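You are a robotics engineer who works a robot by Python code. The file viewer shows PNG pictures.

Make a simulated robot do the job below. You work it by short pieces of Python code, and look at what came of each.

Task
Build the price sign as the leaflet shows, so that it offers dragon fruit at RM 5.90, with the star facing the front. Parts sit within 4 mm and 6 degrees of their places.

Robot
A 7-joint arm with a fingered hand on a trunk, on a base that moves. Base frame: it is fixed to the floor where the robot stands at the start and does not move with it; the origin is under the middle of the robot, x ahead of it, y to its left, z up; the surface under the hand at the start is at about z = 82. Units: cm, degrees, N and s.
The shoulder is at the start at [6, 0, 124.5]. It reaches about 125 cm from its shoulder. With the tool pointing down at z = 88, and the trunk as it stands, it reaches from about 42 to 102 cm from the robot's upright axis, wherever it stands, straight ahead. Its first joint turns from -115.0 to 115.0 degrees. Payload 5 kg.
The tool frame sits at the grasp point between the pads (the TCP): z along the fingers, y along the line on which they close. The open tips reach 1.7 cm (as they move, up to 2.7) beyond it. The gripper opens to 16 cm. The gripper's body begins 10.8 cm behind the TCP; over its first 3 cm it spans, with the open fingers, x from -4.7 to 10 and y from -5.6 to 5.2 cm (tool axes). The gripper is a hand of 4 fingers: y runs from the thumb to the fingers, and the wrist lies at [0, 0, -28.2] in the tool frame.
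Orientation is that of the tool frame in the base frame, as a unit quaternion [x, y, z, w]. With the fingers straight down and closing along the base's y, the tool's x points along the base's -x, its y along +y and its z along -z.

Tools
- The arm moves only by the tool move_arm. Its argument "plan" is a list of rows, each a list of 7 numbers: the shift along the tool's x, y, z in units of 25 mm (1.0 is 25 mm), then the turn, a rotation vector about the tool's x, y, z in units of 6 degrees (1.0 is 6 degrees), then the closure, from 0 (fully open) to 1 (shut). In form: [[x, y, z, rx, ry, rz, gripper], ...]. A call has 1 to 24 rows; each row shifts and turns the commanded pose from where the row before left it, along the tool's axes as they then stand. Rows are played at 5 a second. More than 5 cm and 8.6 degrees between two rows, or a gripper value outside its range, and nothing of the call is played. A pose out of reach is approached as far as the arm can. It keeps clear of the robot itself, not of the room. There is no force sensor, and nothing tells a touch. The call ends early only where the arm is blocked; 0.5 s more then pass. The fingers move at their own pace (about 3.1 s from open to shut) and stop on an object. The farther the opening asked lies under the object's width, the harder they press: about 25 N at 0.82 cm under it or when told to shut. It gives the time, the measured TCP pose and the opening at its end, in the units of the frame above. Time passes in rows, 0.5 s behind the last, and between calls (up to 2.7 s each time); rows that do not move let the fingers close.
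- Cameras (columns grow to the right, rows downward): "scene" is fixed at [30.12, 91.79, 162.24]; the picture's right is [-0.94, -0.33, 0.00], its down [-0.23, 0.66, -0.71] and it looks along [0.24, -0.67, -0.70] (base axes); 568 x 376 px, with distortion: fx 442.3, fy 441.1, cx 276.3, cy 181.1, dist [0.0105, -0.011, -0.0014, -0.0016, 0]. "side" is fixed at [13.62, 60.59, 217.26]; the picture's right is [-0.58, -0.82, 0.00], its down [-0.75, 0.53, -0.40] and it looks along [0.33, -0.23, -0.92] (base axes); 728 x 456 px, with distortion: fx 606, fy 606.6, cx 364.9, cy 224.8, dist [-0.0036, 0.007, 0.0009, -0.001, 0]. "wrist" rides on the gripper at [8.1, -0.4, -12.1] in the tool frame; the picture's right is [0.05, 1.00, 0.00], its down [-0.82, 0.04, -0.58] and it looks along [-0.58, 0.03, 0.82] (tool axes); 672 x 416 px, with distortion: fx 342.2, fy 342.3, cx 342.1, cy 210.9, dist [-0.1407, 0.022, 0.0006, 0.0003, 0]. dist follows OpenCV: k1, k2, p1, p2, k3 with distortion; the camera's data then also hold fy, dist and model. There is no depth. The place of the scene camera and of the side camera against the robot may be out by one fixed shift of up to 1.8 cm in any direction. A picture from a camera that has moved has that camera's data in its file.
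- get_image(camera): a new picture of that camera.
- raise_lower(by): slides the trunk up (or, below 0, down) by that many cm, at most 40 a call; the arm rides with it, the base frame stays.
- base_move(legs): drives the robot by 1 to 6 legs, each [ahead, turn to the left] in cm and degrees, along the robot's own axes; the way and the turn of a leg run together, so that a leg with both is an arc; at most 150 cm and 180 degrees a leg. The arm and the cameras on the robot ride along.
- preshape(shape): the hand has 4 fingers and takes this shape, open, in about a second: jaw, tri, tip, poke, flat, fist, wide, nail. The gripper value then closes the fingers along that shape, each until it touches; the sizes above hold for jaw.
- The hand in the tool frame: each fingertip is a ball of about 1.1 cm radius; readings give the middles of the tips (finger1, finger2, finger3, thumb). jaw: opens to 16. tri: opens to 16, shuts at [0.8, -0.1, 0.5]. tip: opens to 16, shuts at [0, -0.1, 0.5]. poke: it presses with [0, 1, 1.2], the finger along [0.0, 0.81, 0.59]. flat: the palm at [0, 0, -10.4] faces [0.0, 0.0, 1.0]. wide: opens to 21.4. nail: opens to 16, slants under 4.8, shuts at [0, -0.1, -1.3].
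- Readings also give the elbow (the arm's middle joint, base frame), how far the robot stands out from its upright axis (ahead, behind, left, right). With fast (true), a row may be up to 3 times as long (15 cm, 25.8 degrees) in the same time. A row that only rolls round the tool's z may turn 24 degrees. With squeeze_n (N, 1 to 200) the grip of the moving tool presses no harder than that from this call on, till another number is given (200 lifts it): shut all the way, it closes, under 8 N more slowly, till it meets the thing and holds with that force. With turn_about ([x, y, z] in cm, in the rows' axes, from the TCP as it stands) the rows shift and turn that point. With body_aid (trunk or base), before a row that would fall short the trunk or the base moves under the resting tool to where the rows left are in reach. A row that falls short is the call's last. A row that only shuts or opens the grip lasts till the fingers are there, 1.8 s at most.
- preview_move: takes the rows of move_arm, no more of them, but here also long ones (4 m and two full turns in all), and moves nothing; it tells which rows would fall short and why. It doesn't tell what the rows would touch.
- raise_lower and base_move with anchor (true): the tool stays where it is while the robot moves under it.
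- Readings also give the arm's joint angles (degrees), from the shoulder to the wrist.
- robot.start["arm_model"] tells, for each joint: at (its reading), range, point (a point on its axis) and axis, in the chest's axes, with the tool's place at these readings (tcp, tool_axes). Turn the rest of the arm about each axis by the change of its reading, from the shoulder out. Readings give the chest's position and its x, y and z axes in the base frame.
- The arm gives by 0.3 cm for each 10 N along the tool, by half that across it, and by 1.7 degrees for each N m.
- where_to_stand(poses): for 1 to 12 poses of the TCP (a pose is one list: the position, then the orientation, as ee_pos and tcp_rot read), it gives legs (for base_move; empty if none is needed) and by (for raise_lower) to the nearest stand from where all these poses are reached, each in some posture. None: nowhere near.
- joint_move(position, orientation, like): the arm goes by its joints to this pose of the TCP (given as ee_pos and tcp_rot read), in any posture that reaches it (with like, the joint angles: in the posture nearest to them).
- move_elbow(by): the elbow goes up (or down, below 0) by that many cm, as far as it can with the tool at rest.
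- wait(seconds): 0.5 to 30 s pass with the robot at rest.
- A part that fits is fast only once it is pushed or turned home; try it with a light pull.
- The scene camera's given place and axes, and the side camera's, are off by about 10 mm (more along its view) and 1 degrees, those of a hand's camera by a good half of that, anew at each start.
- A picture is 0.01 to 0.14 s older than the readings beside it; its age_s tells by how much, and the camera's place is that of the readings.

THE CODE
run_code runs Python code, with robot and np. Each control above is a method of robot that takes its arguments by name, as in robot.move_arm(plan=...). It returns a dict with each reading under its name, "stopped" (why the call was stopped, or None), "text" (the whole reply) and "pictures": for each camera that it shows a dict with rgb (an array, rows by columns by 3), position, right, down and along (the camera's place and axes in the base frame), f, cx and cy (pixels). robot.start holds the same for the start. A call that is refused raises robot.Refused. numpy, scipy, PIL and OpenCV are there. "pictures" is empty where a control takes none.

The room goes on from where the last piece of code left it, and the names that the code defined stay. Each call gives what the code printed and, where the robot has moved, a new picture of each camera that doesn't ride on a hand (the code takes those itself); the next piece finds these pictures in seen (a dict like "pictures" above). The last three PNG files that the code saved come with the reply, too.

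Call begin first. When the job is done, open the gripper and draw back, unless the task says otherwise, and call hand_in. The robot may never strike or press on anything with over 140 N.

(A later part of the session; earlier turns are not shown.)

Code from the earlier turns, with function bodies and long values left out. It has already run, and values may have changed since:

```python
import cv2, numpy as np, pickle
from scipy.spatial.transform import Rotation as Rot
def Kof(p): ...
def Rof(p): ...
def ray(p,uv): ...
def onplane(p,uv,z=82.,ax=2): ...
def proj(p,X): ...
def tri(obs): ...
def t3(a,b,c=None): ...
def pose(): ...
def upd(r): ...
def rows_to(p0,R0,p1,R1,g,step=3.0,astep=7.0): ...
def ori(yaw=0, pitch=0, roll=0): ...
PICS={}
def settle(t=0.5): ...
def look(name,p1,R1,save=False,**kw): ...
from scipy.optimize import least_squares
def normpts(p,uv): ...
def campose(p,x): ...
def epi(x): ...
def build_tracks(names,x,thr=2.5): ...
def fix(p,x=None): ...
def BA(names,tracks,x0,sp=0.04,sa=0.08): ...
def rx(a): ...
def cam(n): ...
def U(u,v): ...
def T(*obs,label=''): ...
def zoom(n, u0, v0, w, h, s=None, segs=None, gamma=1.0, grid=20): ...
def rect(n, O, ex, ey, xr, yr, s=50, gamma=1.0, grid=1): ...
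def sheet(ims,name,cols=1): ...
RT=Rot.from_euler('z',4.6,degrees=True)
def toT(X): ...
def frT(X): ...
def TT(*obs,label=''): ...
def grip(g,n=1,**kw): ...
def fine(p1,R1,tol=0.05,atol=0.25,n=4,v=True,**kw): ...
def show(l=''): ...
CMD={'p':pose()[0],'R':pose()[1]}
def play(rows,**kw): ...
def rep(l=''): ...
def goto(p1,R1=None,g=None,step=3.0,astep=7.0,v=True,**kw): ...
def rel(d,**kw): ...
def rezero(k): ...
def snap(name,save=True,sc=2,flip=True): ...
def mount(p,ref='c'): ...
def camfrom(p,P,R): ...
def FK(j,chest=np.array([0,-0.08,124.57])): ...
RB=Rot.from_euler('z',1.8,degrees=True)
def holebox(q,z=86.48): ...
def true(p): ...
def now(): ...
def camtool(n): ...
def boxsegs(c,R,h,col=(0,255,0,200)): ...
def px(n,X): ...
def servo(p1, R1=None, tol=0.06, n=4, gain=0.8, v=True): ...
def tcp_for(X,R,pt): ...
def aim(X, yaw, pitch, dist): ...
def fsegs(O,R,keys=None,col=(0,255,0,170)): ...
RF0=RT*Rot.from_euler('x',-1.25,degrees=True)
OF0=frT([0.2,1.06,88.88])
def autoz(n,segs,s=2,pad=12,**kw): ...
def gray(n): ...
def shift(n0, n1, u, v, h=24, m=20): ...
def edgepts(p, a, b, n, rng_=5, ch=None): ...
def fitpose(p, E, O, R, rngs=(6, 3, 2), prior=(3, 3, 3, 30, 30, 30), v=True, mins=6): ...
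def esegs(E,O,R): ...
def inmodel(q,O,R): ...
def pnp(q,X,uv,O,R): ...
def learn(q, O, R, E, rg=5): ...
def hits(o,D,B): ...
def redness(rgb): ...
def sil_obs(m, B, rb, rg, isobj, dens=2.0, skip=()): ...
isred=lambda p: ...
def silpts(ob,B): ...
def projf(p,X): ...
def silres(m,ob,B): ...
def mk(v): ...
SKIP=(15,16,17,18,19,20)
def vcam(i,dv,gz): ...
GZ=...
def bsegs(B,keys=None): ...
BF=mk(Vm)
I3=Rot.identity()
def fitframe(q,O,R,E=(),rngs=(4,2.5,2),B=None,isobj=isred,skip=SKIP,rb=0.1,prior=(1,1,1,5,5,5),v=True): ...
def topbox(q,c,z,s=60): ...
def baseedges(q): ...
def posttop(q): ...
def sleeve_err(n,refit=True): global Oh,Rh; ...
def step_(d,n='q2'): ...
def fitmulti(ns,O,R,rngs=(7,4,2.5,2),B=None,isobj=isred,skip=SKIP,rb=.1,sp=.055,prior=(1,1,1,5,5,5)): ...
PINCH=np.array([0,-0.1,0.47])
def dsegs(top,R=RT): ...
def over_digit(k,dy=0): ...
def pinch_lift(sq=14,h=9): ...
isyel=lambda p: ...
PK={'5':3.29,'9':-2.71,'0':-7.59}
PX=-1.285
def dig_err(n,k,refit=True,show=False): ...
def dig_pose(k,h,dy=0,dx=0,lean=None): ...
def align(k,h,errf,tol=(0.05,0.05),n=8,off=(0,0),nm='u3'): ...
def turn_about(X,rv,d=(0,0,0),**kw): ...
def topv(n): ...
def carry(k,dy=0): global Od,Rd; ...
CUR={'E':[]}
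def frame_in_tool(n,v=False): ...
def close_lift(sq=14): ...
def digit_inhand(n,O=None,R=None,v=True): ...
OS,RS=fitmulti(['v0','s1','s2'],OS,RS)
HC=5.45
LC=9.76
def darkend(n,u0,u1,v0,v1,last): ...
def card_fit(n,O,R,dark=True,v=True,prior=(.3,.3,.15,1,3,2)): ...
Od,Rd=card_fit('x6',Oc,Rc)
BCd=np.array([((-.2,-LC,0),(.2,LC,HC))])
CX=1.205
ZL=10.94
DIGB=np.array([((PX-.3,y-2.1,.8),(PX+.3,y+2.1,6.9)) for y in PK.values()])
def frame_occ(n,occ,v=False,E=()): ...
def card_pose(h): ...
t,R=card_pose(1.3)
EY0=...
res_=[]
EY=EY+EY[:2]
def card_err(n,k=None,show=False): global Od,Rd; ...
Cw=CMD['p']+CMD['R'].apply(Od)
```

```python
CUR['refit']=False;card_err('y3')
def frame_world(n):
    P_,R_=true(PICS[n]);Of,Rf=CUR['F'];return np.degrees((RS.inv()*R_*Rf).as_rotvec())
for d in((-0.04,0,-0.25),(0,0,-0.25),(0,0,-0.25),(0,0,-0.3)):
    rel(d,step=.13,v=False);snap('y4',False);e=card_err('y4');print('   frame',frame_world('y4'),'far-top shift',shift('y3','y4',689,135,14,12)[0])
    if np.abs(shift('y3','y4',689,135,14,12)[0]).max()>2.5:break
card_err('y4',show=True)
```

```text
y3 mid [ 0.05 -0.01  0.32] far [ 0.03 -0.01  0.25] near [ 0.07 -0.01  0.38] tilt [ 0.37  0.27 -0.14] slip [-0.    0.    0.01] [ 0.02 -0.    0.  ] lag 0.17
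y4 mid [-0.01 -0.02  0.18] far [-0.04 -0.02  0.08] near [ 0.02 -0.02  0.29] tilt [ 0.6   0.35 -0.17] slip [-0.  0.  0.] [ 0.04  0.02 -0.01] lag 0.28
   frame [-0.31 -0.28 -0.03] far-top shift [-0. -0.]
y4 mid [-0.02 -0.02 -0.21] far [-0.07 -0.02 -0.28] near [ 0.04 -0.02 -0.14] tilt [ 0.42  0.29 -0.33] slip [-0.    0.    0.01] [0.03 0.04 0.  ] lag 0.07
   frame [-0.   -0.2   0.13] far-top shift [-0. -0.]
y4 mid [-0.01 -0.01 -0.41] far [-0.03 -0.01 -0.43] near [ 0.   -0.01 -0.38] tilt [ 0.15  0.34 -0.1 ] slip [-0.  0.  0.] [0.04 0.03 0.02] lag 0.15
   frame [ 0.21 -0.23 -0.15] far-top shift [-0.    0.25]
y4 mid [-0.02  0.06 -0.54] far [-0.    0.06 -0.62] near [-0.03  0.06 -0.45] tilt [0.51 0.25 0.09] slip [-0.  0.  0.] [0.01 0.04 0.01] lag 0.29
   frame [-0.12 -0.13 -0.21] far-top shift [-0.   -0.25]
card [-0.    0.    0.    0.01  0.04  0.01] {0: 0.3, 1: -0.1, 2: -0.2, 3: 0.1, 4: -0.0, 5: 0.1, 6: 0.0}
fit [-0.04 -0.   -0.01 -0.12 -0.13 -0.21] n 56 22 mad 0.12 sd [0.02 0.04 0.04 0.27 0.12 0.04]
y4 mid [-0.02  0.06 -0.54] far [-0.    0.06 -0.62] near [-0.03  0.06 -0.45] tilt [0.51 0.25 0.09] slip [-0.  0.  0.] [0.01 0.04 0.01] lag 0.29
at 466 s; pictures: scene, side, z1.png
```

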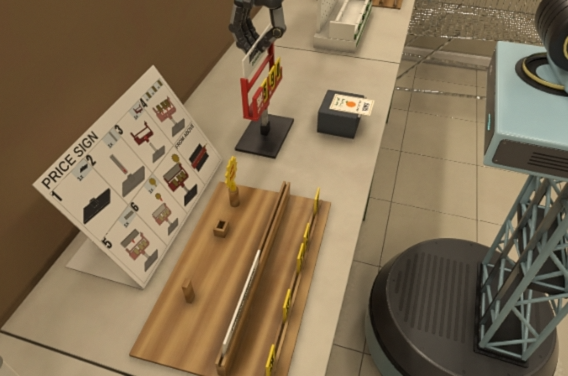

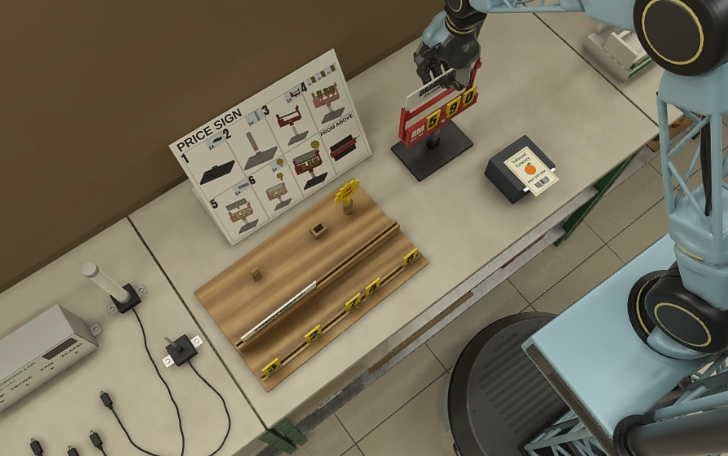

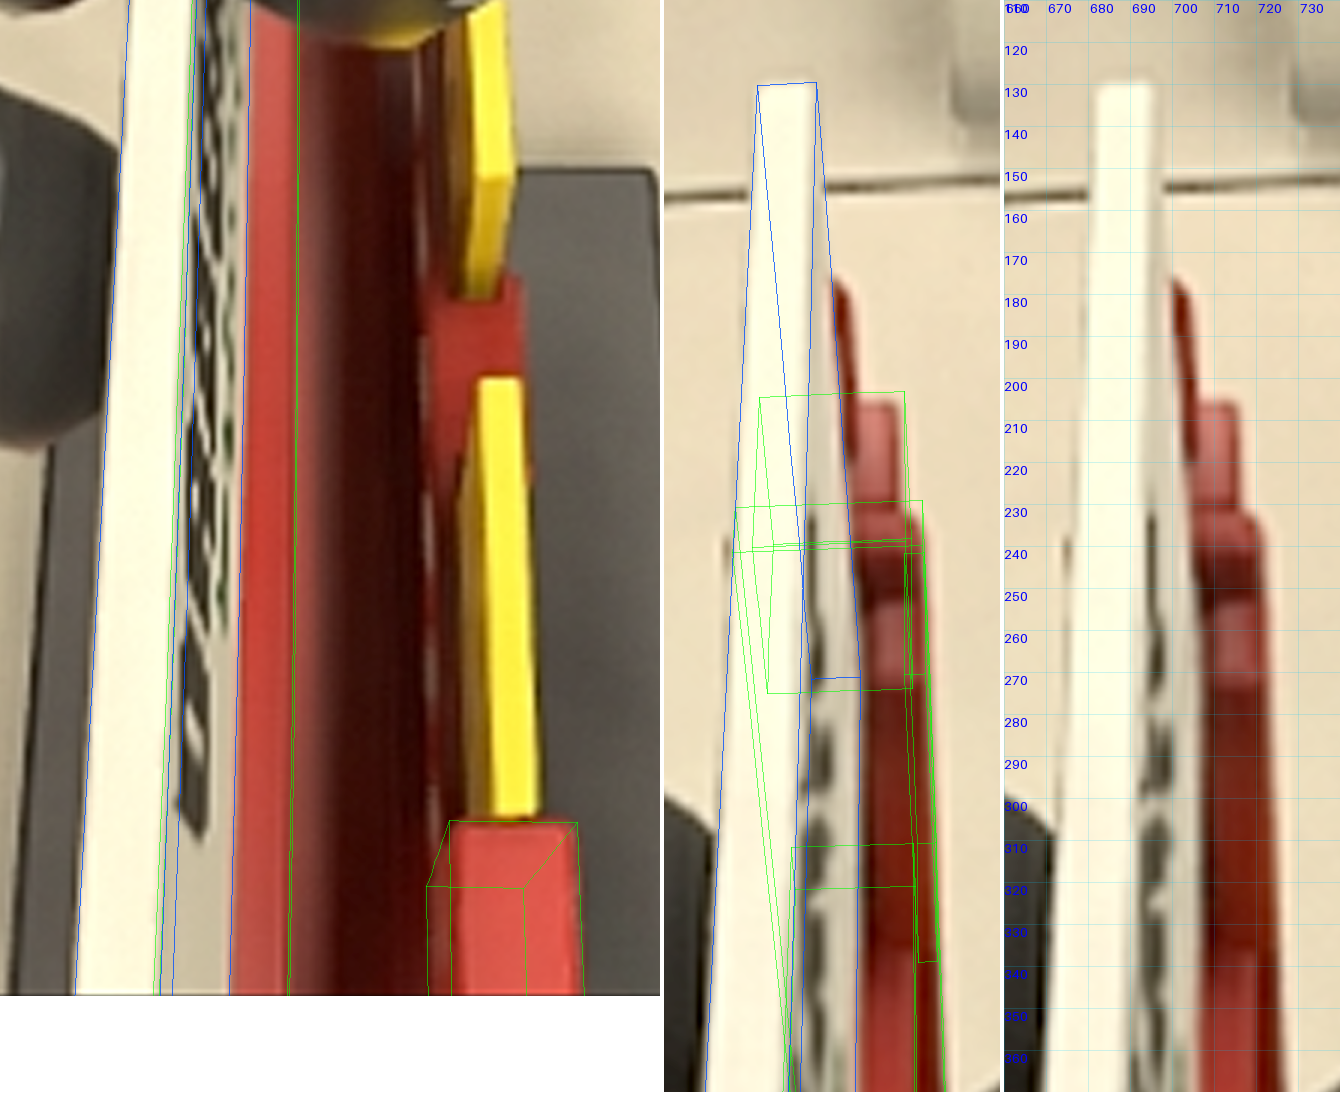

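```python
for dz in(-0.4,-0.6,-0.7,-0.6,-0.3,-0.2,-0.2,-0.2):
    rel([0,0,dz],step=.2,v=False);snap('y5',False);e=card_err('y5');s=shift('y3','y5',689,135,14,12)[0];lag=0.5*(true(PICS['y5'])[0][2]+pose()[0][2])-CMD['p'][2]
    print('   frame',frame_world('y5'),'far-top shift',s)
    if np.abs(s).max()>2.5 or lag>0.45:break
snap('y6');
```

```text
y5 mid [ 0.03 -0.01 -1.09] far [ 0.03 -0.01 -1.17] near [ 0.04 -0.01 -1.02] tilt [ 0.44  0.45 -0.  ] slip [-0.   -0.01  0.01] [-0.19 -0.02 -0.34] lag 0.15
   frame [-0.07 -0.39 -0.2 ] far-top shift [ 2.  -1.5]
y5 mid [-0.    0.06 -1.65] far [ 0.04  0.06 -1.72] near [-0.04  0.06 -1.58] tilt [0.4  0.28 0.23] slip [-0.   -0.01  0.01] [-0.33 -0.02 -0.4 ] lag 0.1
   frame [-0.01 -0.16 -0.43] far-top shift [ 2.25 -5.75]
at 468 s; pictures: scene, side, y6.png
```

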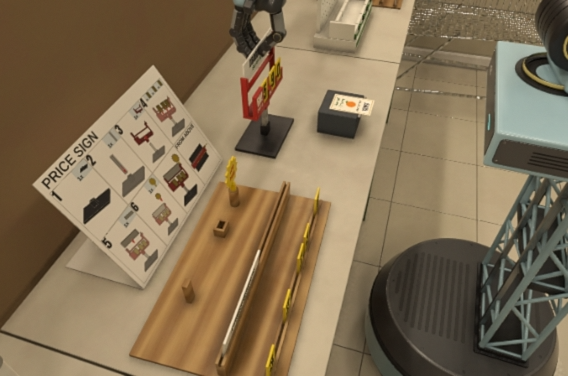

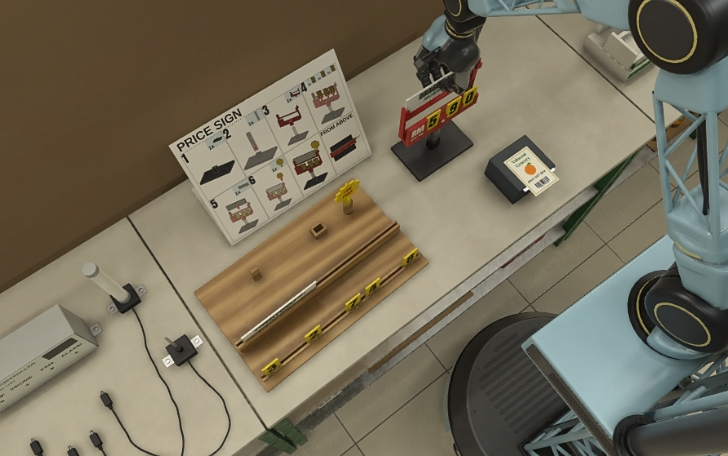

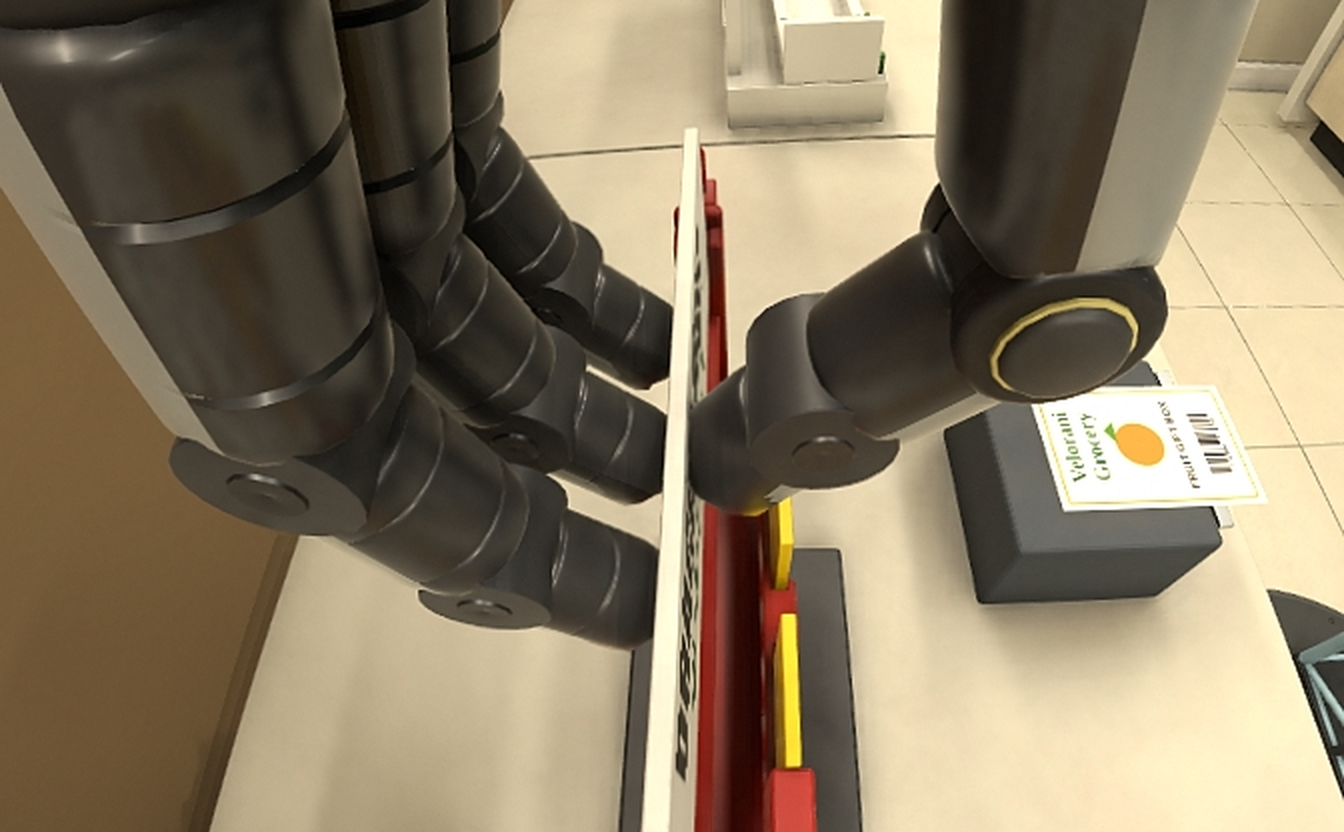

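```python
for dz in(-0.6,-0.6,-0.3,-0.2,-0.2,-0.2,-0.2):
    rel([0,0,dz],step=.2,v=False);snap('y5',False);e=card_err('y5');lag=0.5*(true(PICS['y5'])[0][2]+pose()[0][2])-CMD['p'][2]
    O_,R_=card_fit('y5',Od,Rd,v=False,prior=(.2,.2,.1,1,2,1));a=np.degrees((Rd.inv()*R_).as_rotvec())
    if abs(a[0])>1.5 or lag>0.42:break
snap('y6');
```

```text
y5 mid [ 0.03 -0.   -2.2 ] far [ 0.04 -0.   -2.29] near [ 0.02 -0.   -2.1 ] tilt [0.55 0.14 0.05] slip [-0.   -0.01  0.01] [-0.34 -0.   -0.4 ] lag 0.24
y5 mid [ 0.01 -0.02 -2.92] far [ 0.04 -0.02 -3.04] near [-0.02 -0.02 -2.8 ] tilt [0.7  0.16 0.18] slip [-0.   -0.01  0.01] [-0.39  0.03 -0.38] lag 0.17
y5 mid [-0.02 -0.14 -3.17] far [ 0.04 -0.14 -3.28] near [-0.08 -0.14 -3.07] tilt [0.62 0.28 0.34] slip [-0.   -0.01  0.01] [-0.38 -0.02 -0.39] lag 0.21
y5 mid [-0.04 -0.14 -3.31] far [ 0.02 -0.14 -3.43] near [-0.09 -0.14 -3.2 ] tilt [ 0.65 -0.03  0.33] slip [ 0.02 -0.    0.01] [-0.32 -0.2  -0.39] lag 0.25
y5 mid [-0.04 -0.03 -3.3 ] far [ 0.02 -0.03 -3.42] near [-0.09 -0.03 -3.17] tilt [ 0.71 -0.11  0.33] slip [ 0.02 -0.02  0.01] [-0.58 -0.12 -0.41] lag 0.45
at 471 s; pictures: scene, side, y6.png
```

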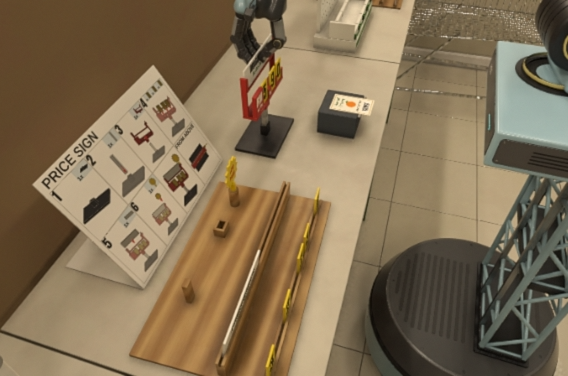

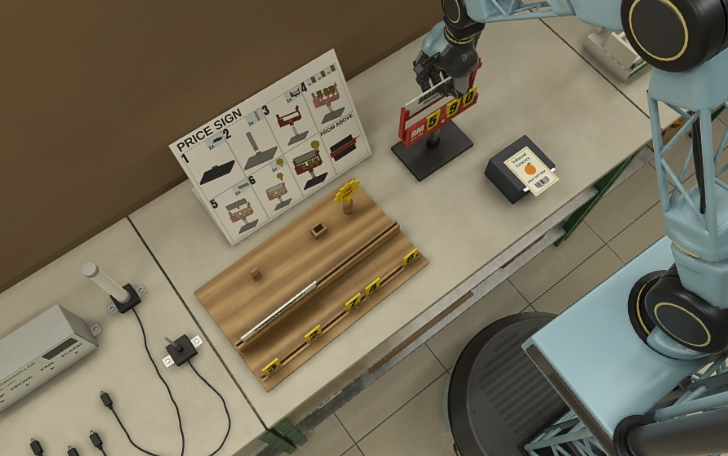

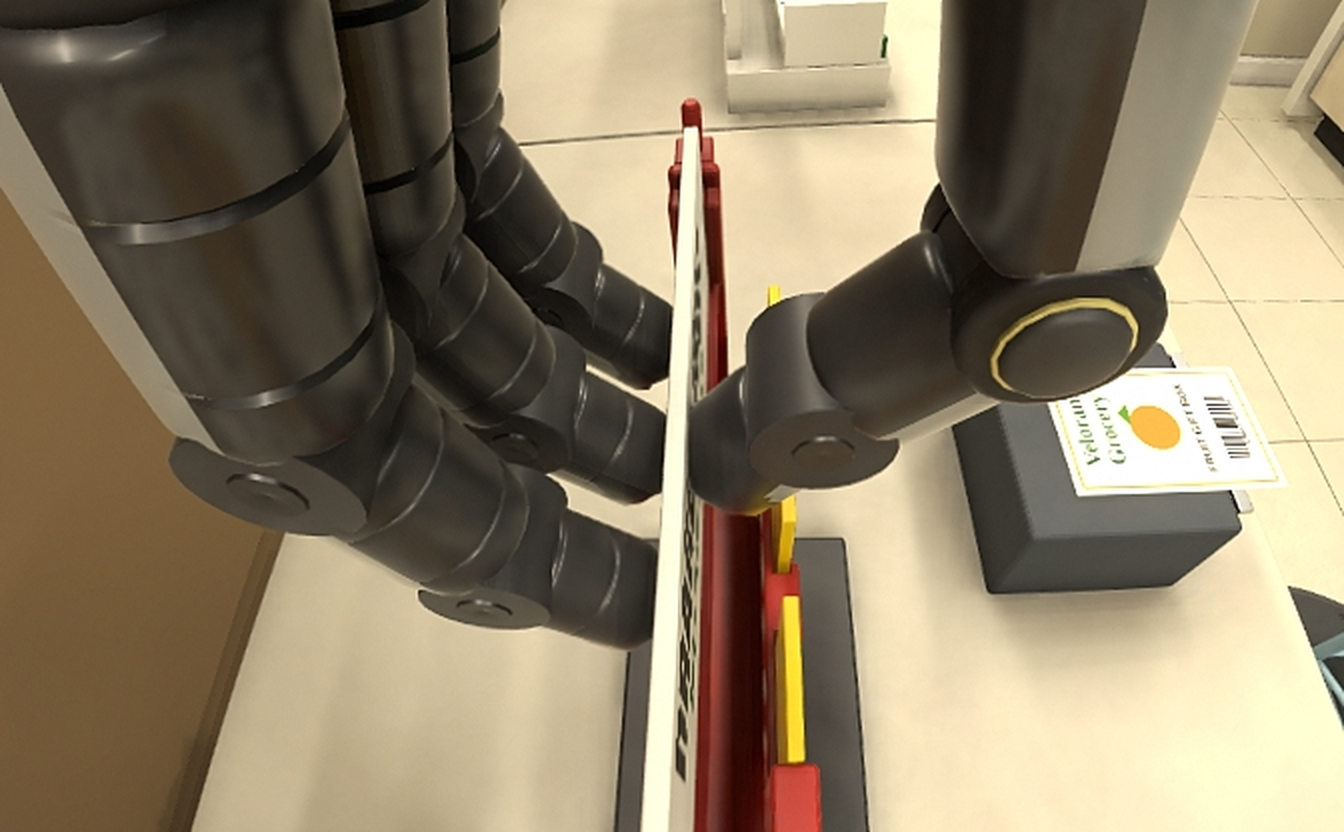

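```python
rel([0,0,0.2],v=False);grip(0.9,2);grip(0.7,2);settle();snap('y7',False)
rel([0,0,7],step=1.5,v=False);settle();snap('y8',False)
ims=[]
for n in('w1','w2','w3','w5','h3','b2'):
    u,v=px(n,frT([0.1,-25.9,91.5]))[0];h=130 if n!='h3' else 190
    ims.append(zoom(n,int(u-h*.75),int(v-h),int(h*1.5),h*2,300/h,gamma=.9))
sheet(ims,'z1',3)
```

```text
at 477 s; pictures: scene, side, z1.png
```

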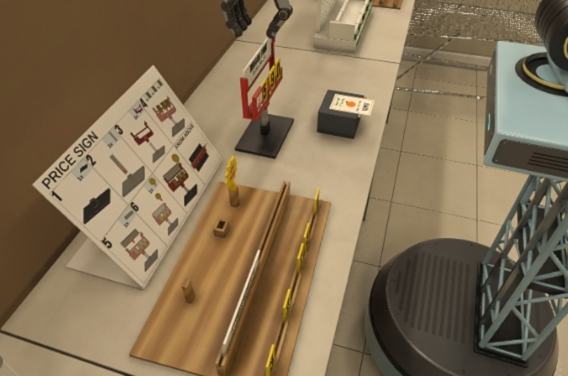

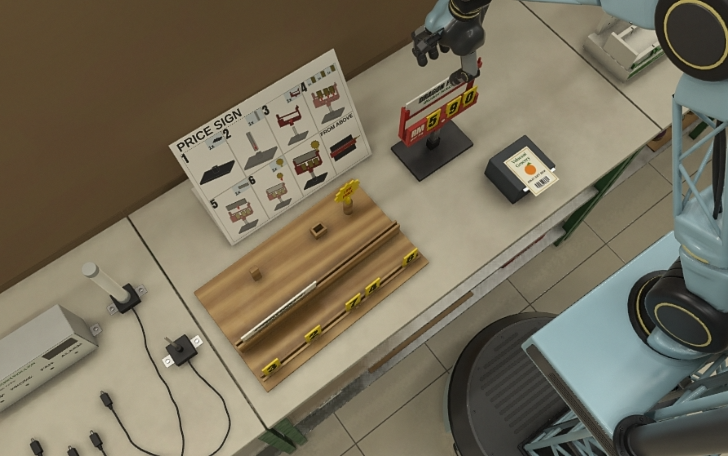

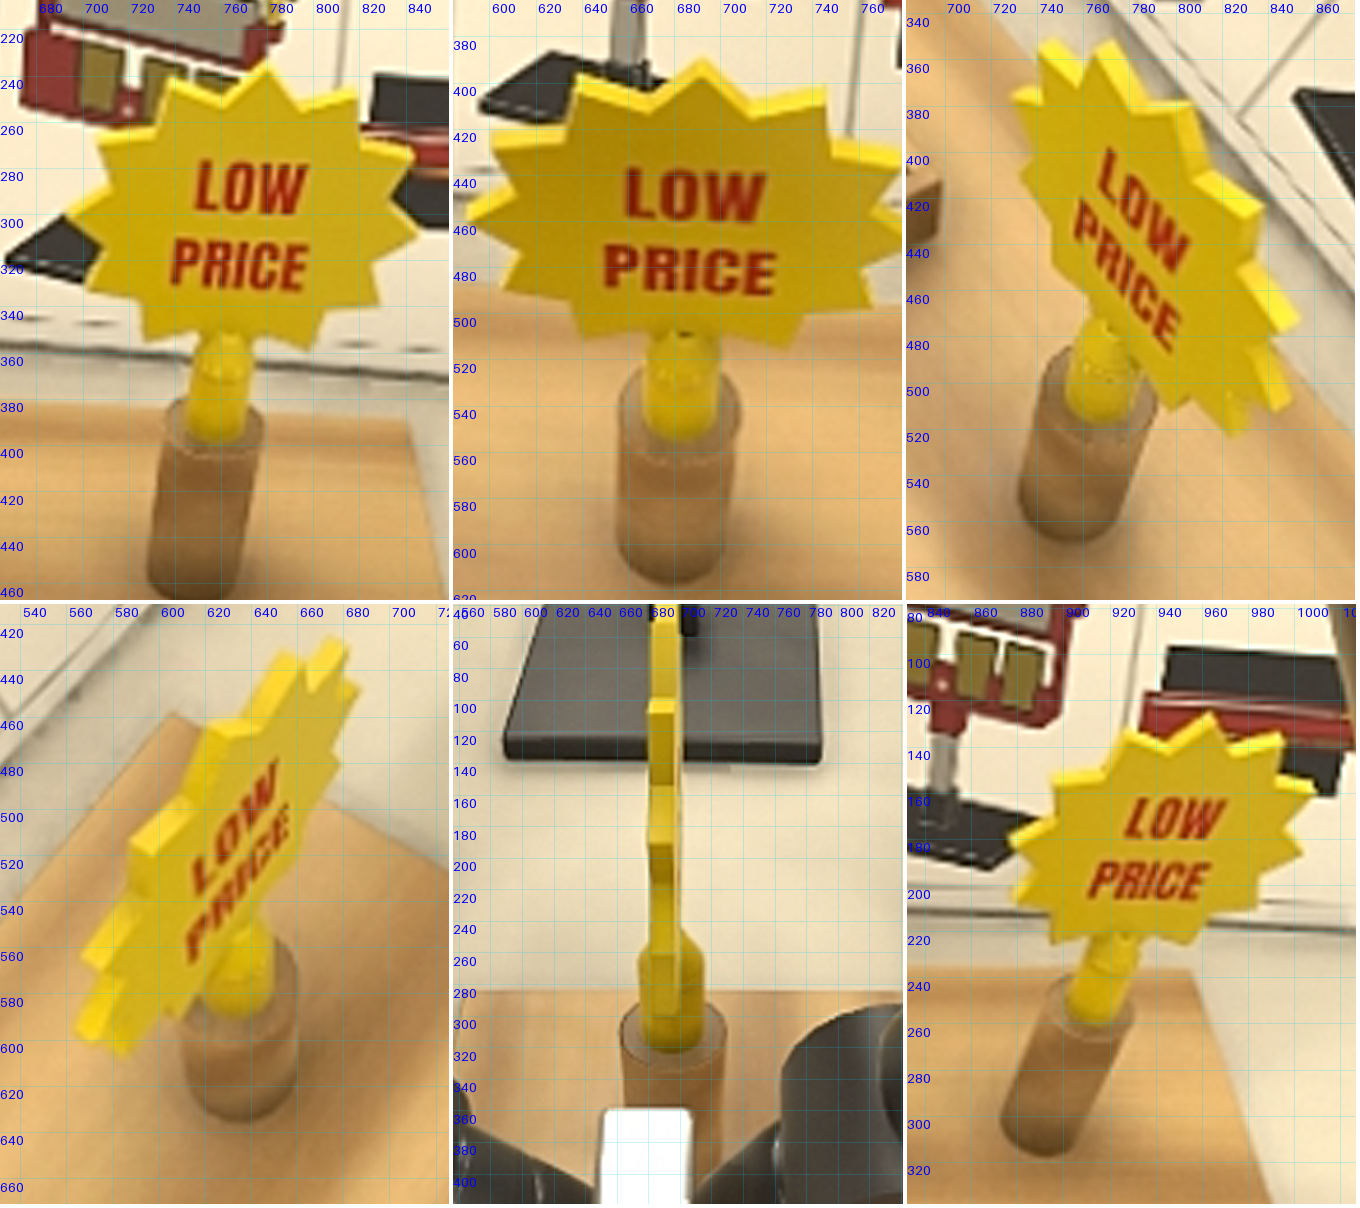

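```python
TT(('w1',779.5,238),('w2',692,397),('b2',963,130),label='top tip front')
TT(('w1',693,300.5),('w2',589,460),('b2',877,182),label='left tip front')
TT(('w1',846,309),('b2',1004,187),label='right tip front')
TT(('w1',757,392),('w2',683,541),('w3',766,503),('w5',635,573),('h3',695,311),label='holder top')
ex=RT.apply([0,-1,0])
sheet([rect(n,frT([-0.03,-25.9,0]),ex,[0,0,1],(-4.2,4.2),(85.5,97.5),55,gamma=.9) for n in('w1','w2','b2')],'z1',3)
ims=[]
for n,O_,R_ in(('s2',OS,RS),('s1',OS,RS),('k1',OF0,RF0*Rot.from_rotvec(np.radians(GZ[3:]))),('c7',OF0,RF0*Rot.from_rotvec(np.radians(GZ[3:])))):
    q=cam(n);O_,R_=fitframe(q,O_,R_,(),prior=(.1,.1,.1,.1,.1,.1),v=False);m=inmodel(q,O_,R_)
    d=m['position']-[1.2,-11.1,12.5];d[2]=0;d/=np.linalg.norm(d)
    ims.append(rect(m,[1.2,-11.1,0],np.cross([0,0,1],d),[0,0,1],(-1.2,1.2),(10.5,14.2),130,grid=.2,gamma=.8));print(n,m['position'])
sheet(ims,'z2',4)
```

```text
top tip front [67.34 28.08 96.89] tray [  0.25 -26.03  96.89] res [0.8 0.5 0.5]
left tip front [66.91 31.78 93.4 ] tray [  0.12 -22.3   93.4 ] res [0.7 0.6 0.5]
right tip front [67.42 24.41 93.4 ] tray [  0.04 -29.69  93.4 ] res [0.8 0.7]
holder top [67.21 28.12 87.91] tray [  0.13 -25.98  87.91] res [0.6 1.1 2.3 1.3 2.3]
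s2 [-24.64   0.38  18.39]
s1 [-4.89 -0.98 31.98]
k1 [-17.66 -19.06  24.86]
c7 [-24.97  -3.31  22.43]
at 477 s; pictures: z1.png, z2.png
```

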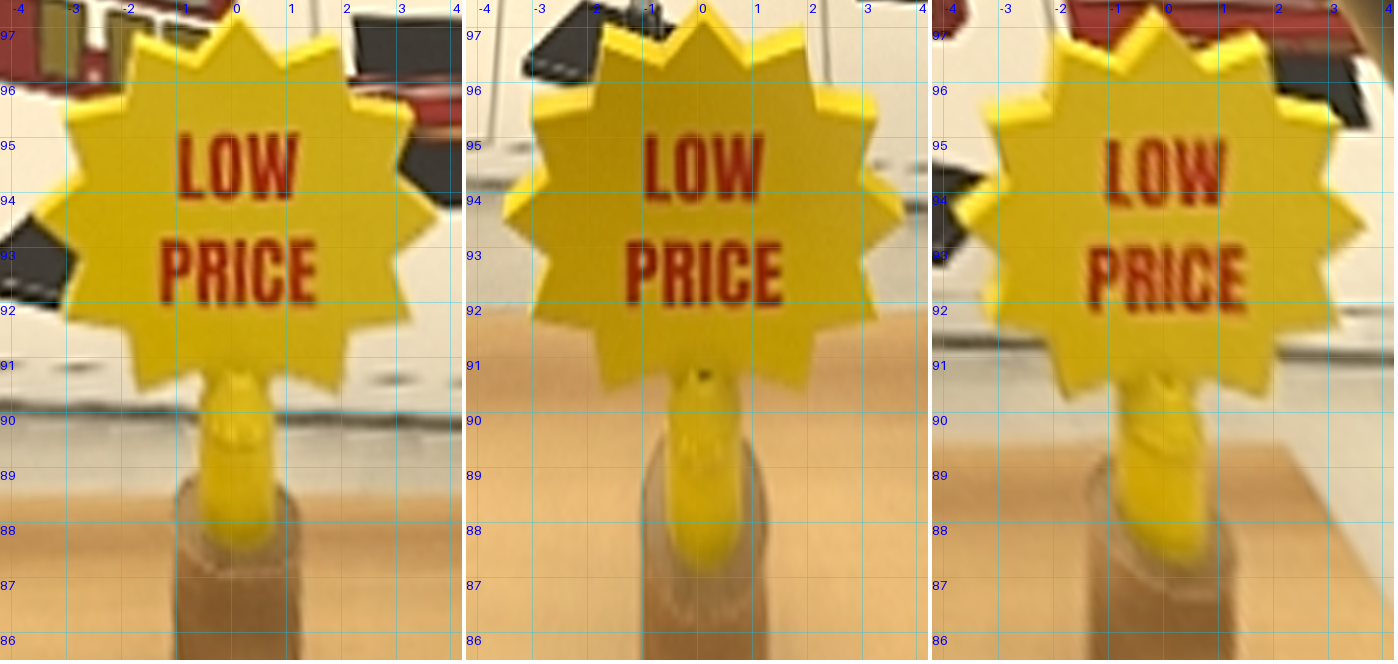

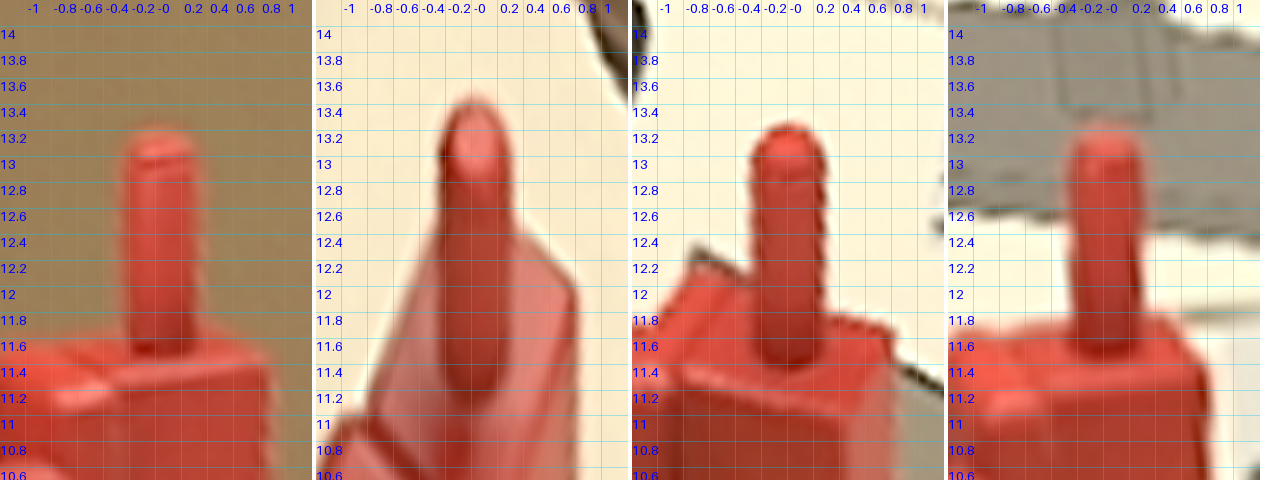

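```python
OS,RS=fitmulti(['y7','y8'],OS,RS)
SC=frT([0.26,-26.0,93.43]);RP=ori(4.6,5,90)
t=tcp_for(SC,RP,PINCH)
goto([68,14,116],RP,v=False)
r=upd(robot.preshape(shape='tip'));grip(0.8,3)
goto(t+[0,0,12],RP,v=False);goto(t+[0,0,5],RP,step=1.5,v=False);settle();snap('z_1',False)
goto(t+[0,-0.05,-0.1],RP,step=1,v=False);settle();snap('z_2');print(t,true(PICS['z_2'])[0],pose()[0])
def starsegs(O,R,col=(0,255,0,170)):
    # O: centre of the tube's mouth
    S=[];a=np.radians(np.arange(25)*15);r=np.where(np.arange(25)%2,2.9,3.65);P_=np.c_[np.zeros(25),r*np.sin(a),5.5+r*np.cos(a)]
    for x_ in(-.2,.2):S+=[(O+R.apply(P_[i]+[x_,0,0]),O+R.apply(P_[i+1]+[x_,0,0]),col) for i in range(24)]
    S+=[(O+R.apply(P_[i]+[-.2,0,0]),O+R.apply(P_[i]+[.2,0,0]),col) for i in range(0,24,2)]
    c=np.radians(np.arange(17)*22.5);C=np.c_[.67*np.cos(c),.67*np.sin(c),0*c]
    S+=[(O+R.apply(C[i]),O+R.apply(C[i+1]),col) for i in range(16)];return S
sheet([zoom('z_1',640,360,110,320,3.4,grid=10),zoom('z_2',630,220,110,380,3,grid=10),zoom('z_2',630,220,110,380,3,grid=0,segs=starsegs(SC-[0,0,5.5],RT))],'z1',3)
```

```text
pose [69.9  -0.34 94.3 ] rot vs base [-7.95 -0.2   0.12] n [87, 101] mad 0.17
[67.4  28.11 93.91] [67.2  27.84 93.75] [67.41 28.04 93.78]
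at 488 s; pictures: scene, side, z_2.png, z1.png
```

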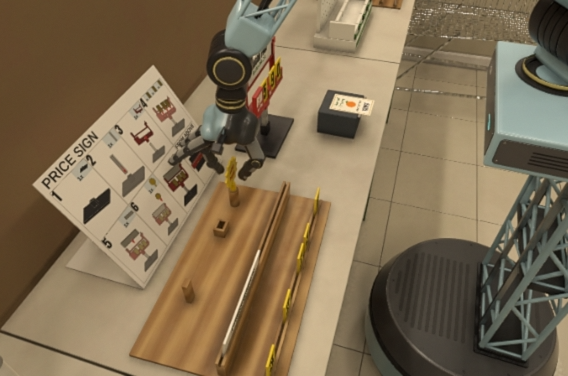

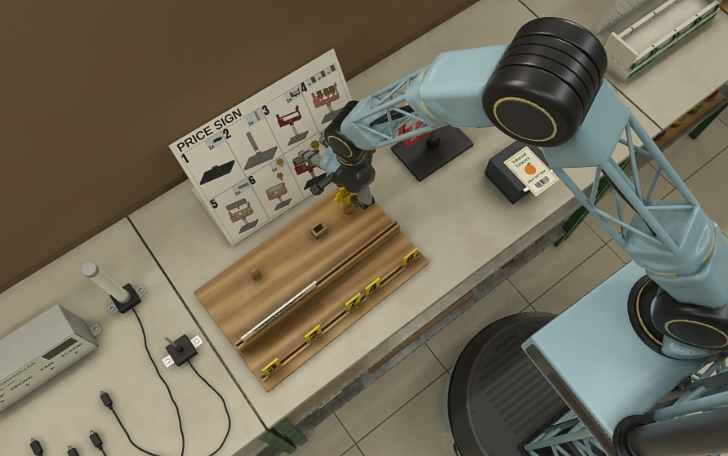

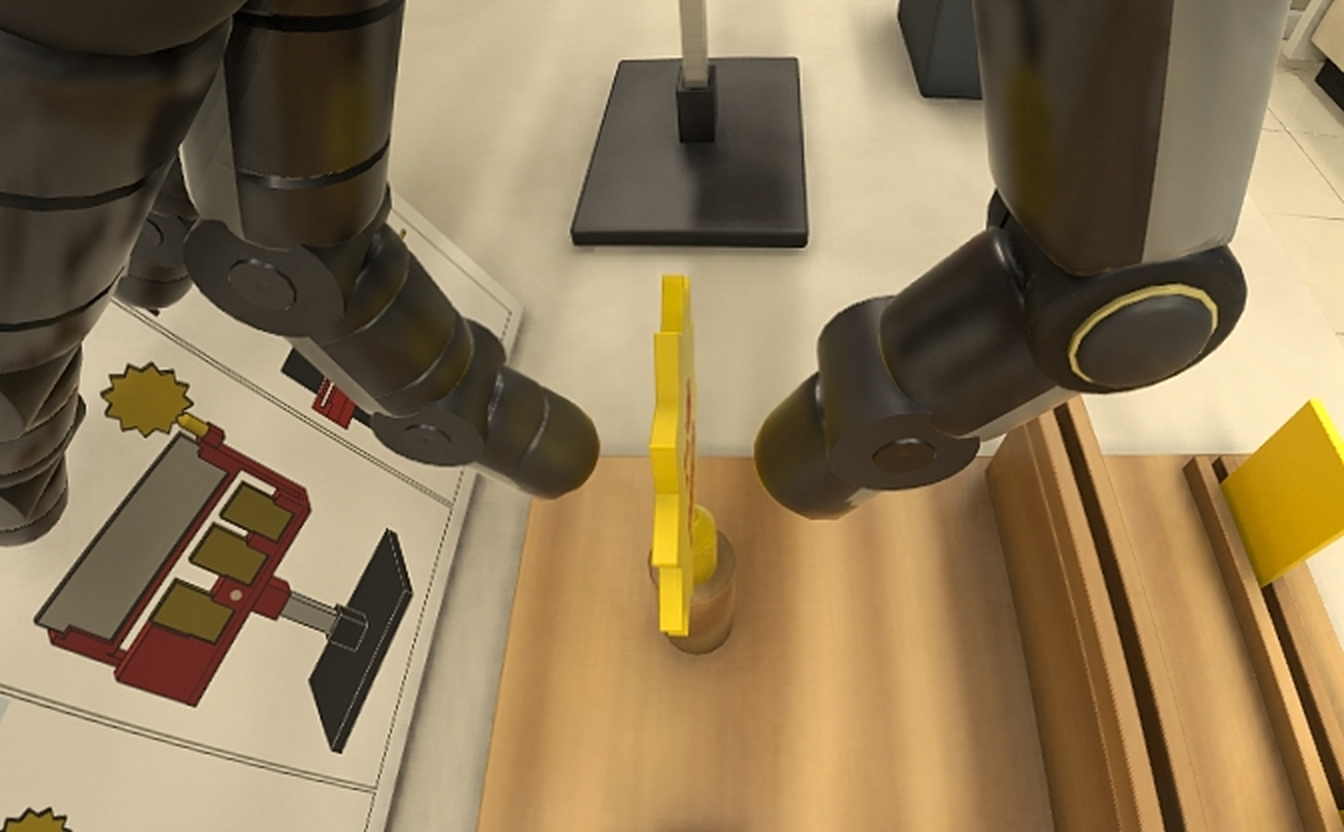

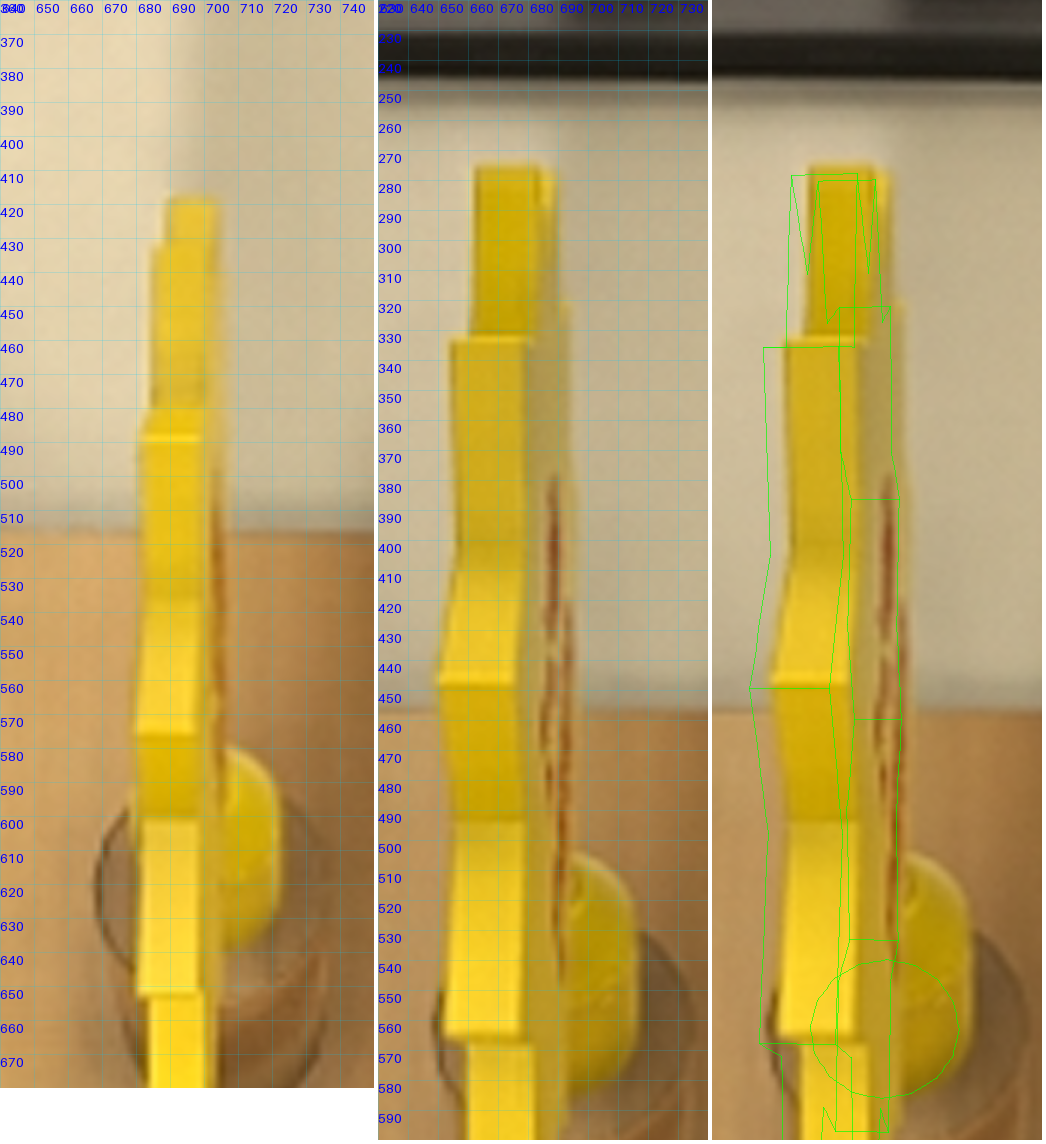

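```python
OS=np.array([69.95,0.18,95.29]);RS=RB*Rot.from_rotvec(np.radians([-.13,-.05,.19]))
grip(0.9,1);r=grip(1.0,3,squeeze_n=16);print(r['fingertips'],r['grip_width']);settle();snap('z_3',False)
rel([0,0,2.5],step=.4,v=False);snap('z_4',False)
rel([0,0,6],step=1.5,v=False);settle();snap('z_5')
sheet([zoom(n,630,250,110,400,2.8,grid=10) for n in('z_2','z_3','z_4','z_5')],'z1',4)
```

```text
[[2.89, 11.27, -0.6], [0.05, 0.94, 0.59], [-3.02, 10.71, -0.12], [0.02, -1.27, 0.42]] 0.0
at 495 s; pictures: scene, side, z_5.png, z1.png
```

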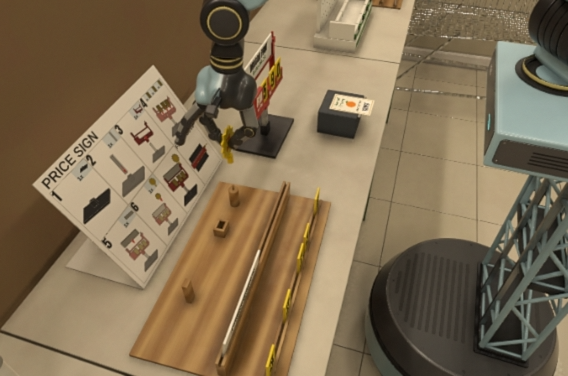

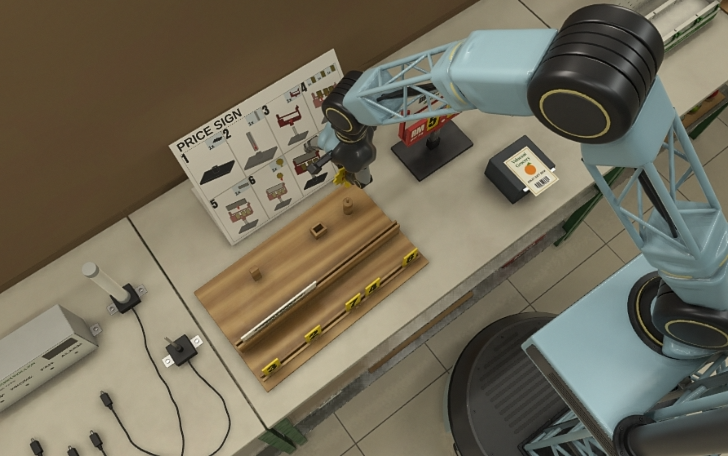

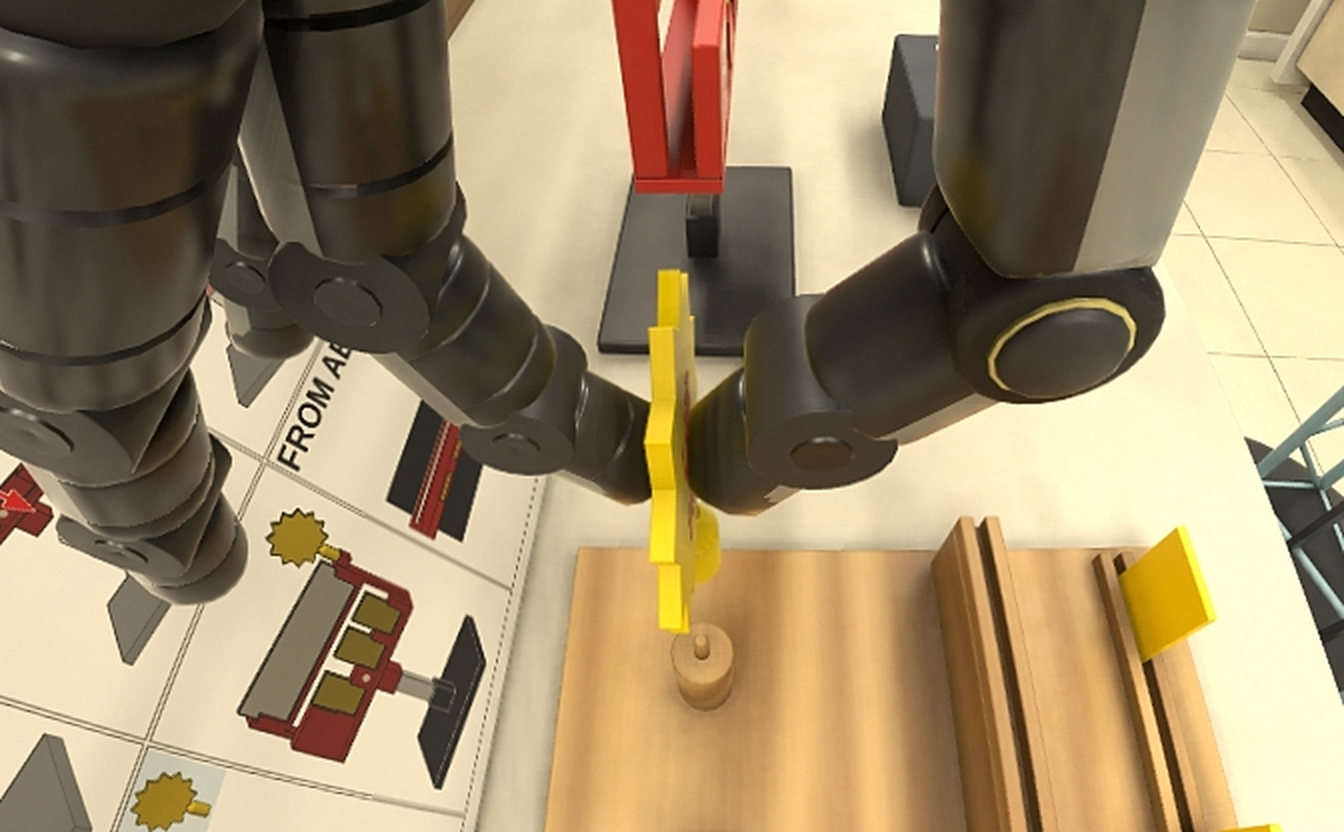

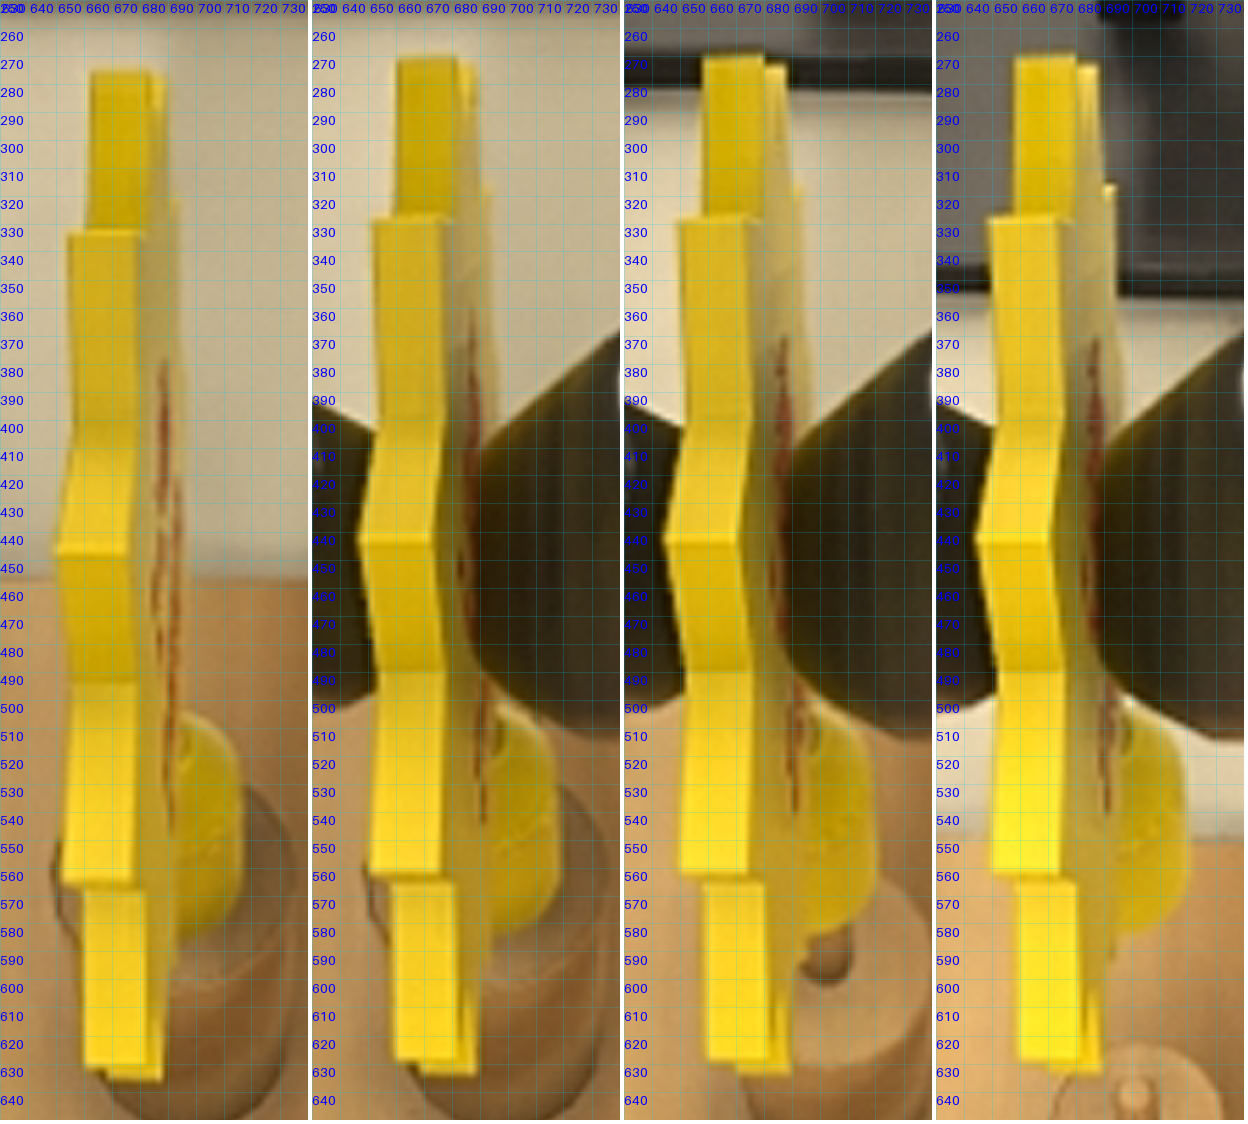

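```python
def spike(a,x_,r=3.65):a=np.radians(a);return np.array([x_,r*np.sin(a),5.5+r*np.cos(a)])
def star_fit(n,obs,stem,O,R):
    q=camtool(n);c=np.radians(np.arange(0,360,3));C=np.c_[np.cos(c),np.sin(c),0*c]
    def f(z):
        m=inmodel(q,O+R.apply(z[:3]),R*Rot.from_rotvec(np.radians(z[3:6])))
        r=(px(m,[spike(a,s*z[7],z[6]) for a,s,u,v in obs])-np.array([(u,v) for a,s,u,v in obs])).ravel()/0.8
        cp=px(m,C*z[8]);return np.r_[r,(cp[:,0].max()-stem[0])/1.,(cp[:,1].max()-stem[1])/1.,(z[6]-3.65)/.02,(z[7]-.2)/.02,(z[8]-.67)/.02,z[:3]/1.]
    s=least_squares(f,np.r_[np.zeros(6),3.65,.2,.67]);z=s.x;print(z,np.round(f(z)[:-6],1),'sd',np.sqrt(np.diag(np.linalg.inv(s.jac.T@s.jac)))[:6]);return O+R.apply(z[:3]),R*Rot.from_rotvec(np.radians(z[3:6]))
R0s=RP.inv()*RT;O0s=PINCH+R0s.apply([0,0,-5.5])
o2=[(-30,1,662,275.5),(-30,-1,684,275.5),(-60,-1,690,277),(-90,-1,694,322),(0,1,653.5,333),(0,-1,679,333),(30,1,649.5,447.5),(30,-1,675.5,447.5),(60,1,652,566),(60,-1,677,566),(90,1,659.5,631),(90,-1,681.5,631),(120,-1,688,635.5),(120,1,668,635.5)]
o5=[(-30,1,658,270),(-30,-1,680,269.5),(-60,-1,688,273),(-90,-1,694.5,316),(0,1,648,327.5),(0,-1,674,327),(30,1,644,442),(30,-1,670.5,442),(60,1,649.5,562.5),(60,-1,674,562.5),(90,1,659,628.5),(90,-1,680.5,628.5),(120,-1,689.5,633.5),(120,1,670,633.5)]
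Oa,Ra=star_fit('z_2',o2,(717,585.5),O0s,R0s)
Od,Rd=star_fit('z_5',o5,(721,583.5),O0s,R0s);print(Oa,Od)
print('holder centre px',px(inmodel(camtool('z_2'),Oa,Ra),[[0,0,0],[1.2,0,0],[-1.2,0,0],[0,1.2,0]]))
sheet([zoom('z_2',635,500,115,115,6,grid=10,gamma=.8),zoom('z_4',635,520,115,115,6,grid=10,gamma=.8)],'z1',2)
```

```text
[ 0.12  0.22  0.19 -0.    0.06 -0.05  3.64  0.2   0.68] [ 0.5  0.7  0.2  0.2 -0.3  1.1  0.1 -2.2  0.4  0.6 -0.6  0.2 -0.4 -0.8  0.  -0.6 -0.4 -0.9  0.1 -0.3 -0.1  0.7  0.7  1.5 -0.1  0.3  0.3 -0.4 -0.5 -0.5] sd [0.02 0.04 0.06 0.11 0.12 0.1 ]
[-0.01  0.22  0.34 -0.03  1.28 -0.11  3.64  0.2   0.68] [ 0.6  0.6  0.3  0.3 -0.1 -0.4 -0.5 -0.2  0.7  0.3 -0.9  0.1  0.1 -0.1 -0.1 -0.3 -1.2 -0.9 -0.1 -0.5 -0.1  0.8  1.3  1.4  0.   0.1 -0.2 -0.5 -0.1 -0.6] sd [0.02 0.04 0.06 0.11 0.12 0.1 ]
[ 0.22 -0.45  5.77] [ 0.22 -0.56  5.61]
holder centre px [[691.05 560.93]
 [646.77 560.04]
 [735.79 561.65]
 [689.52 603.77]]
at 495 s; pictures: z1.png
```

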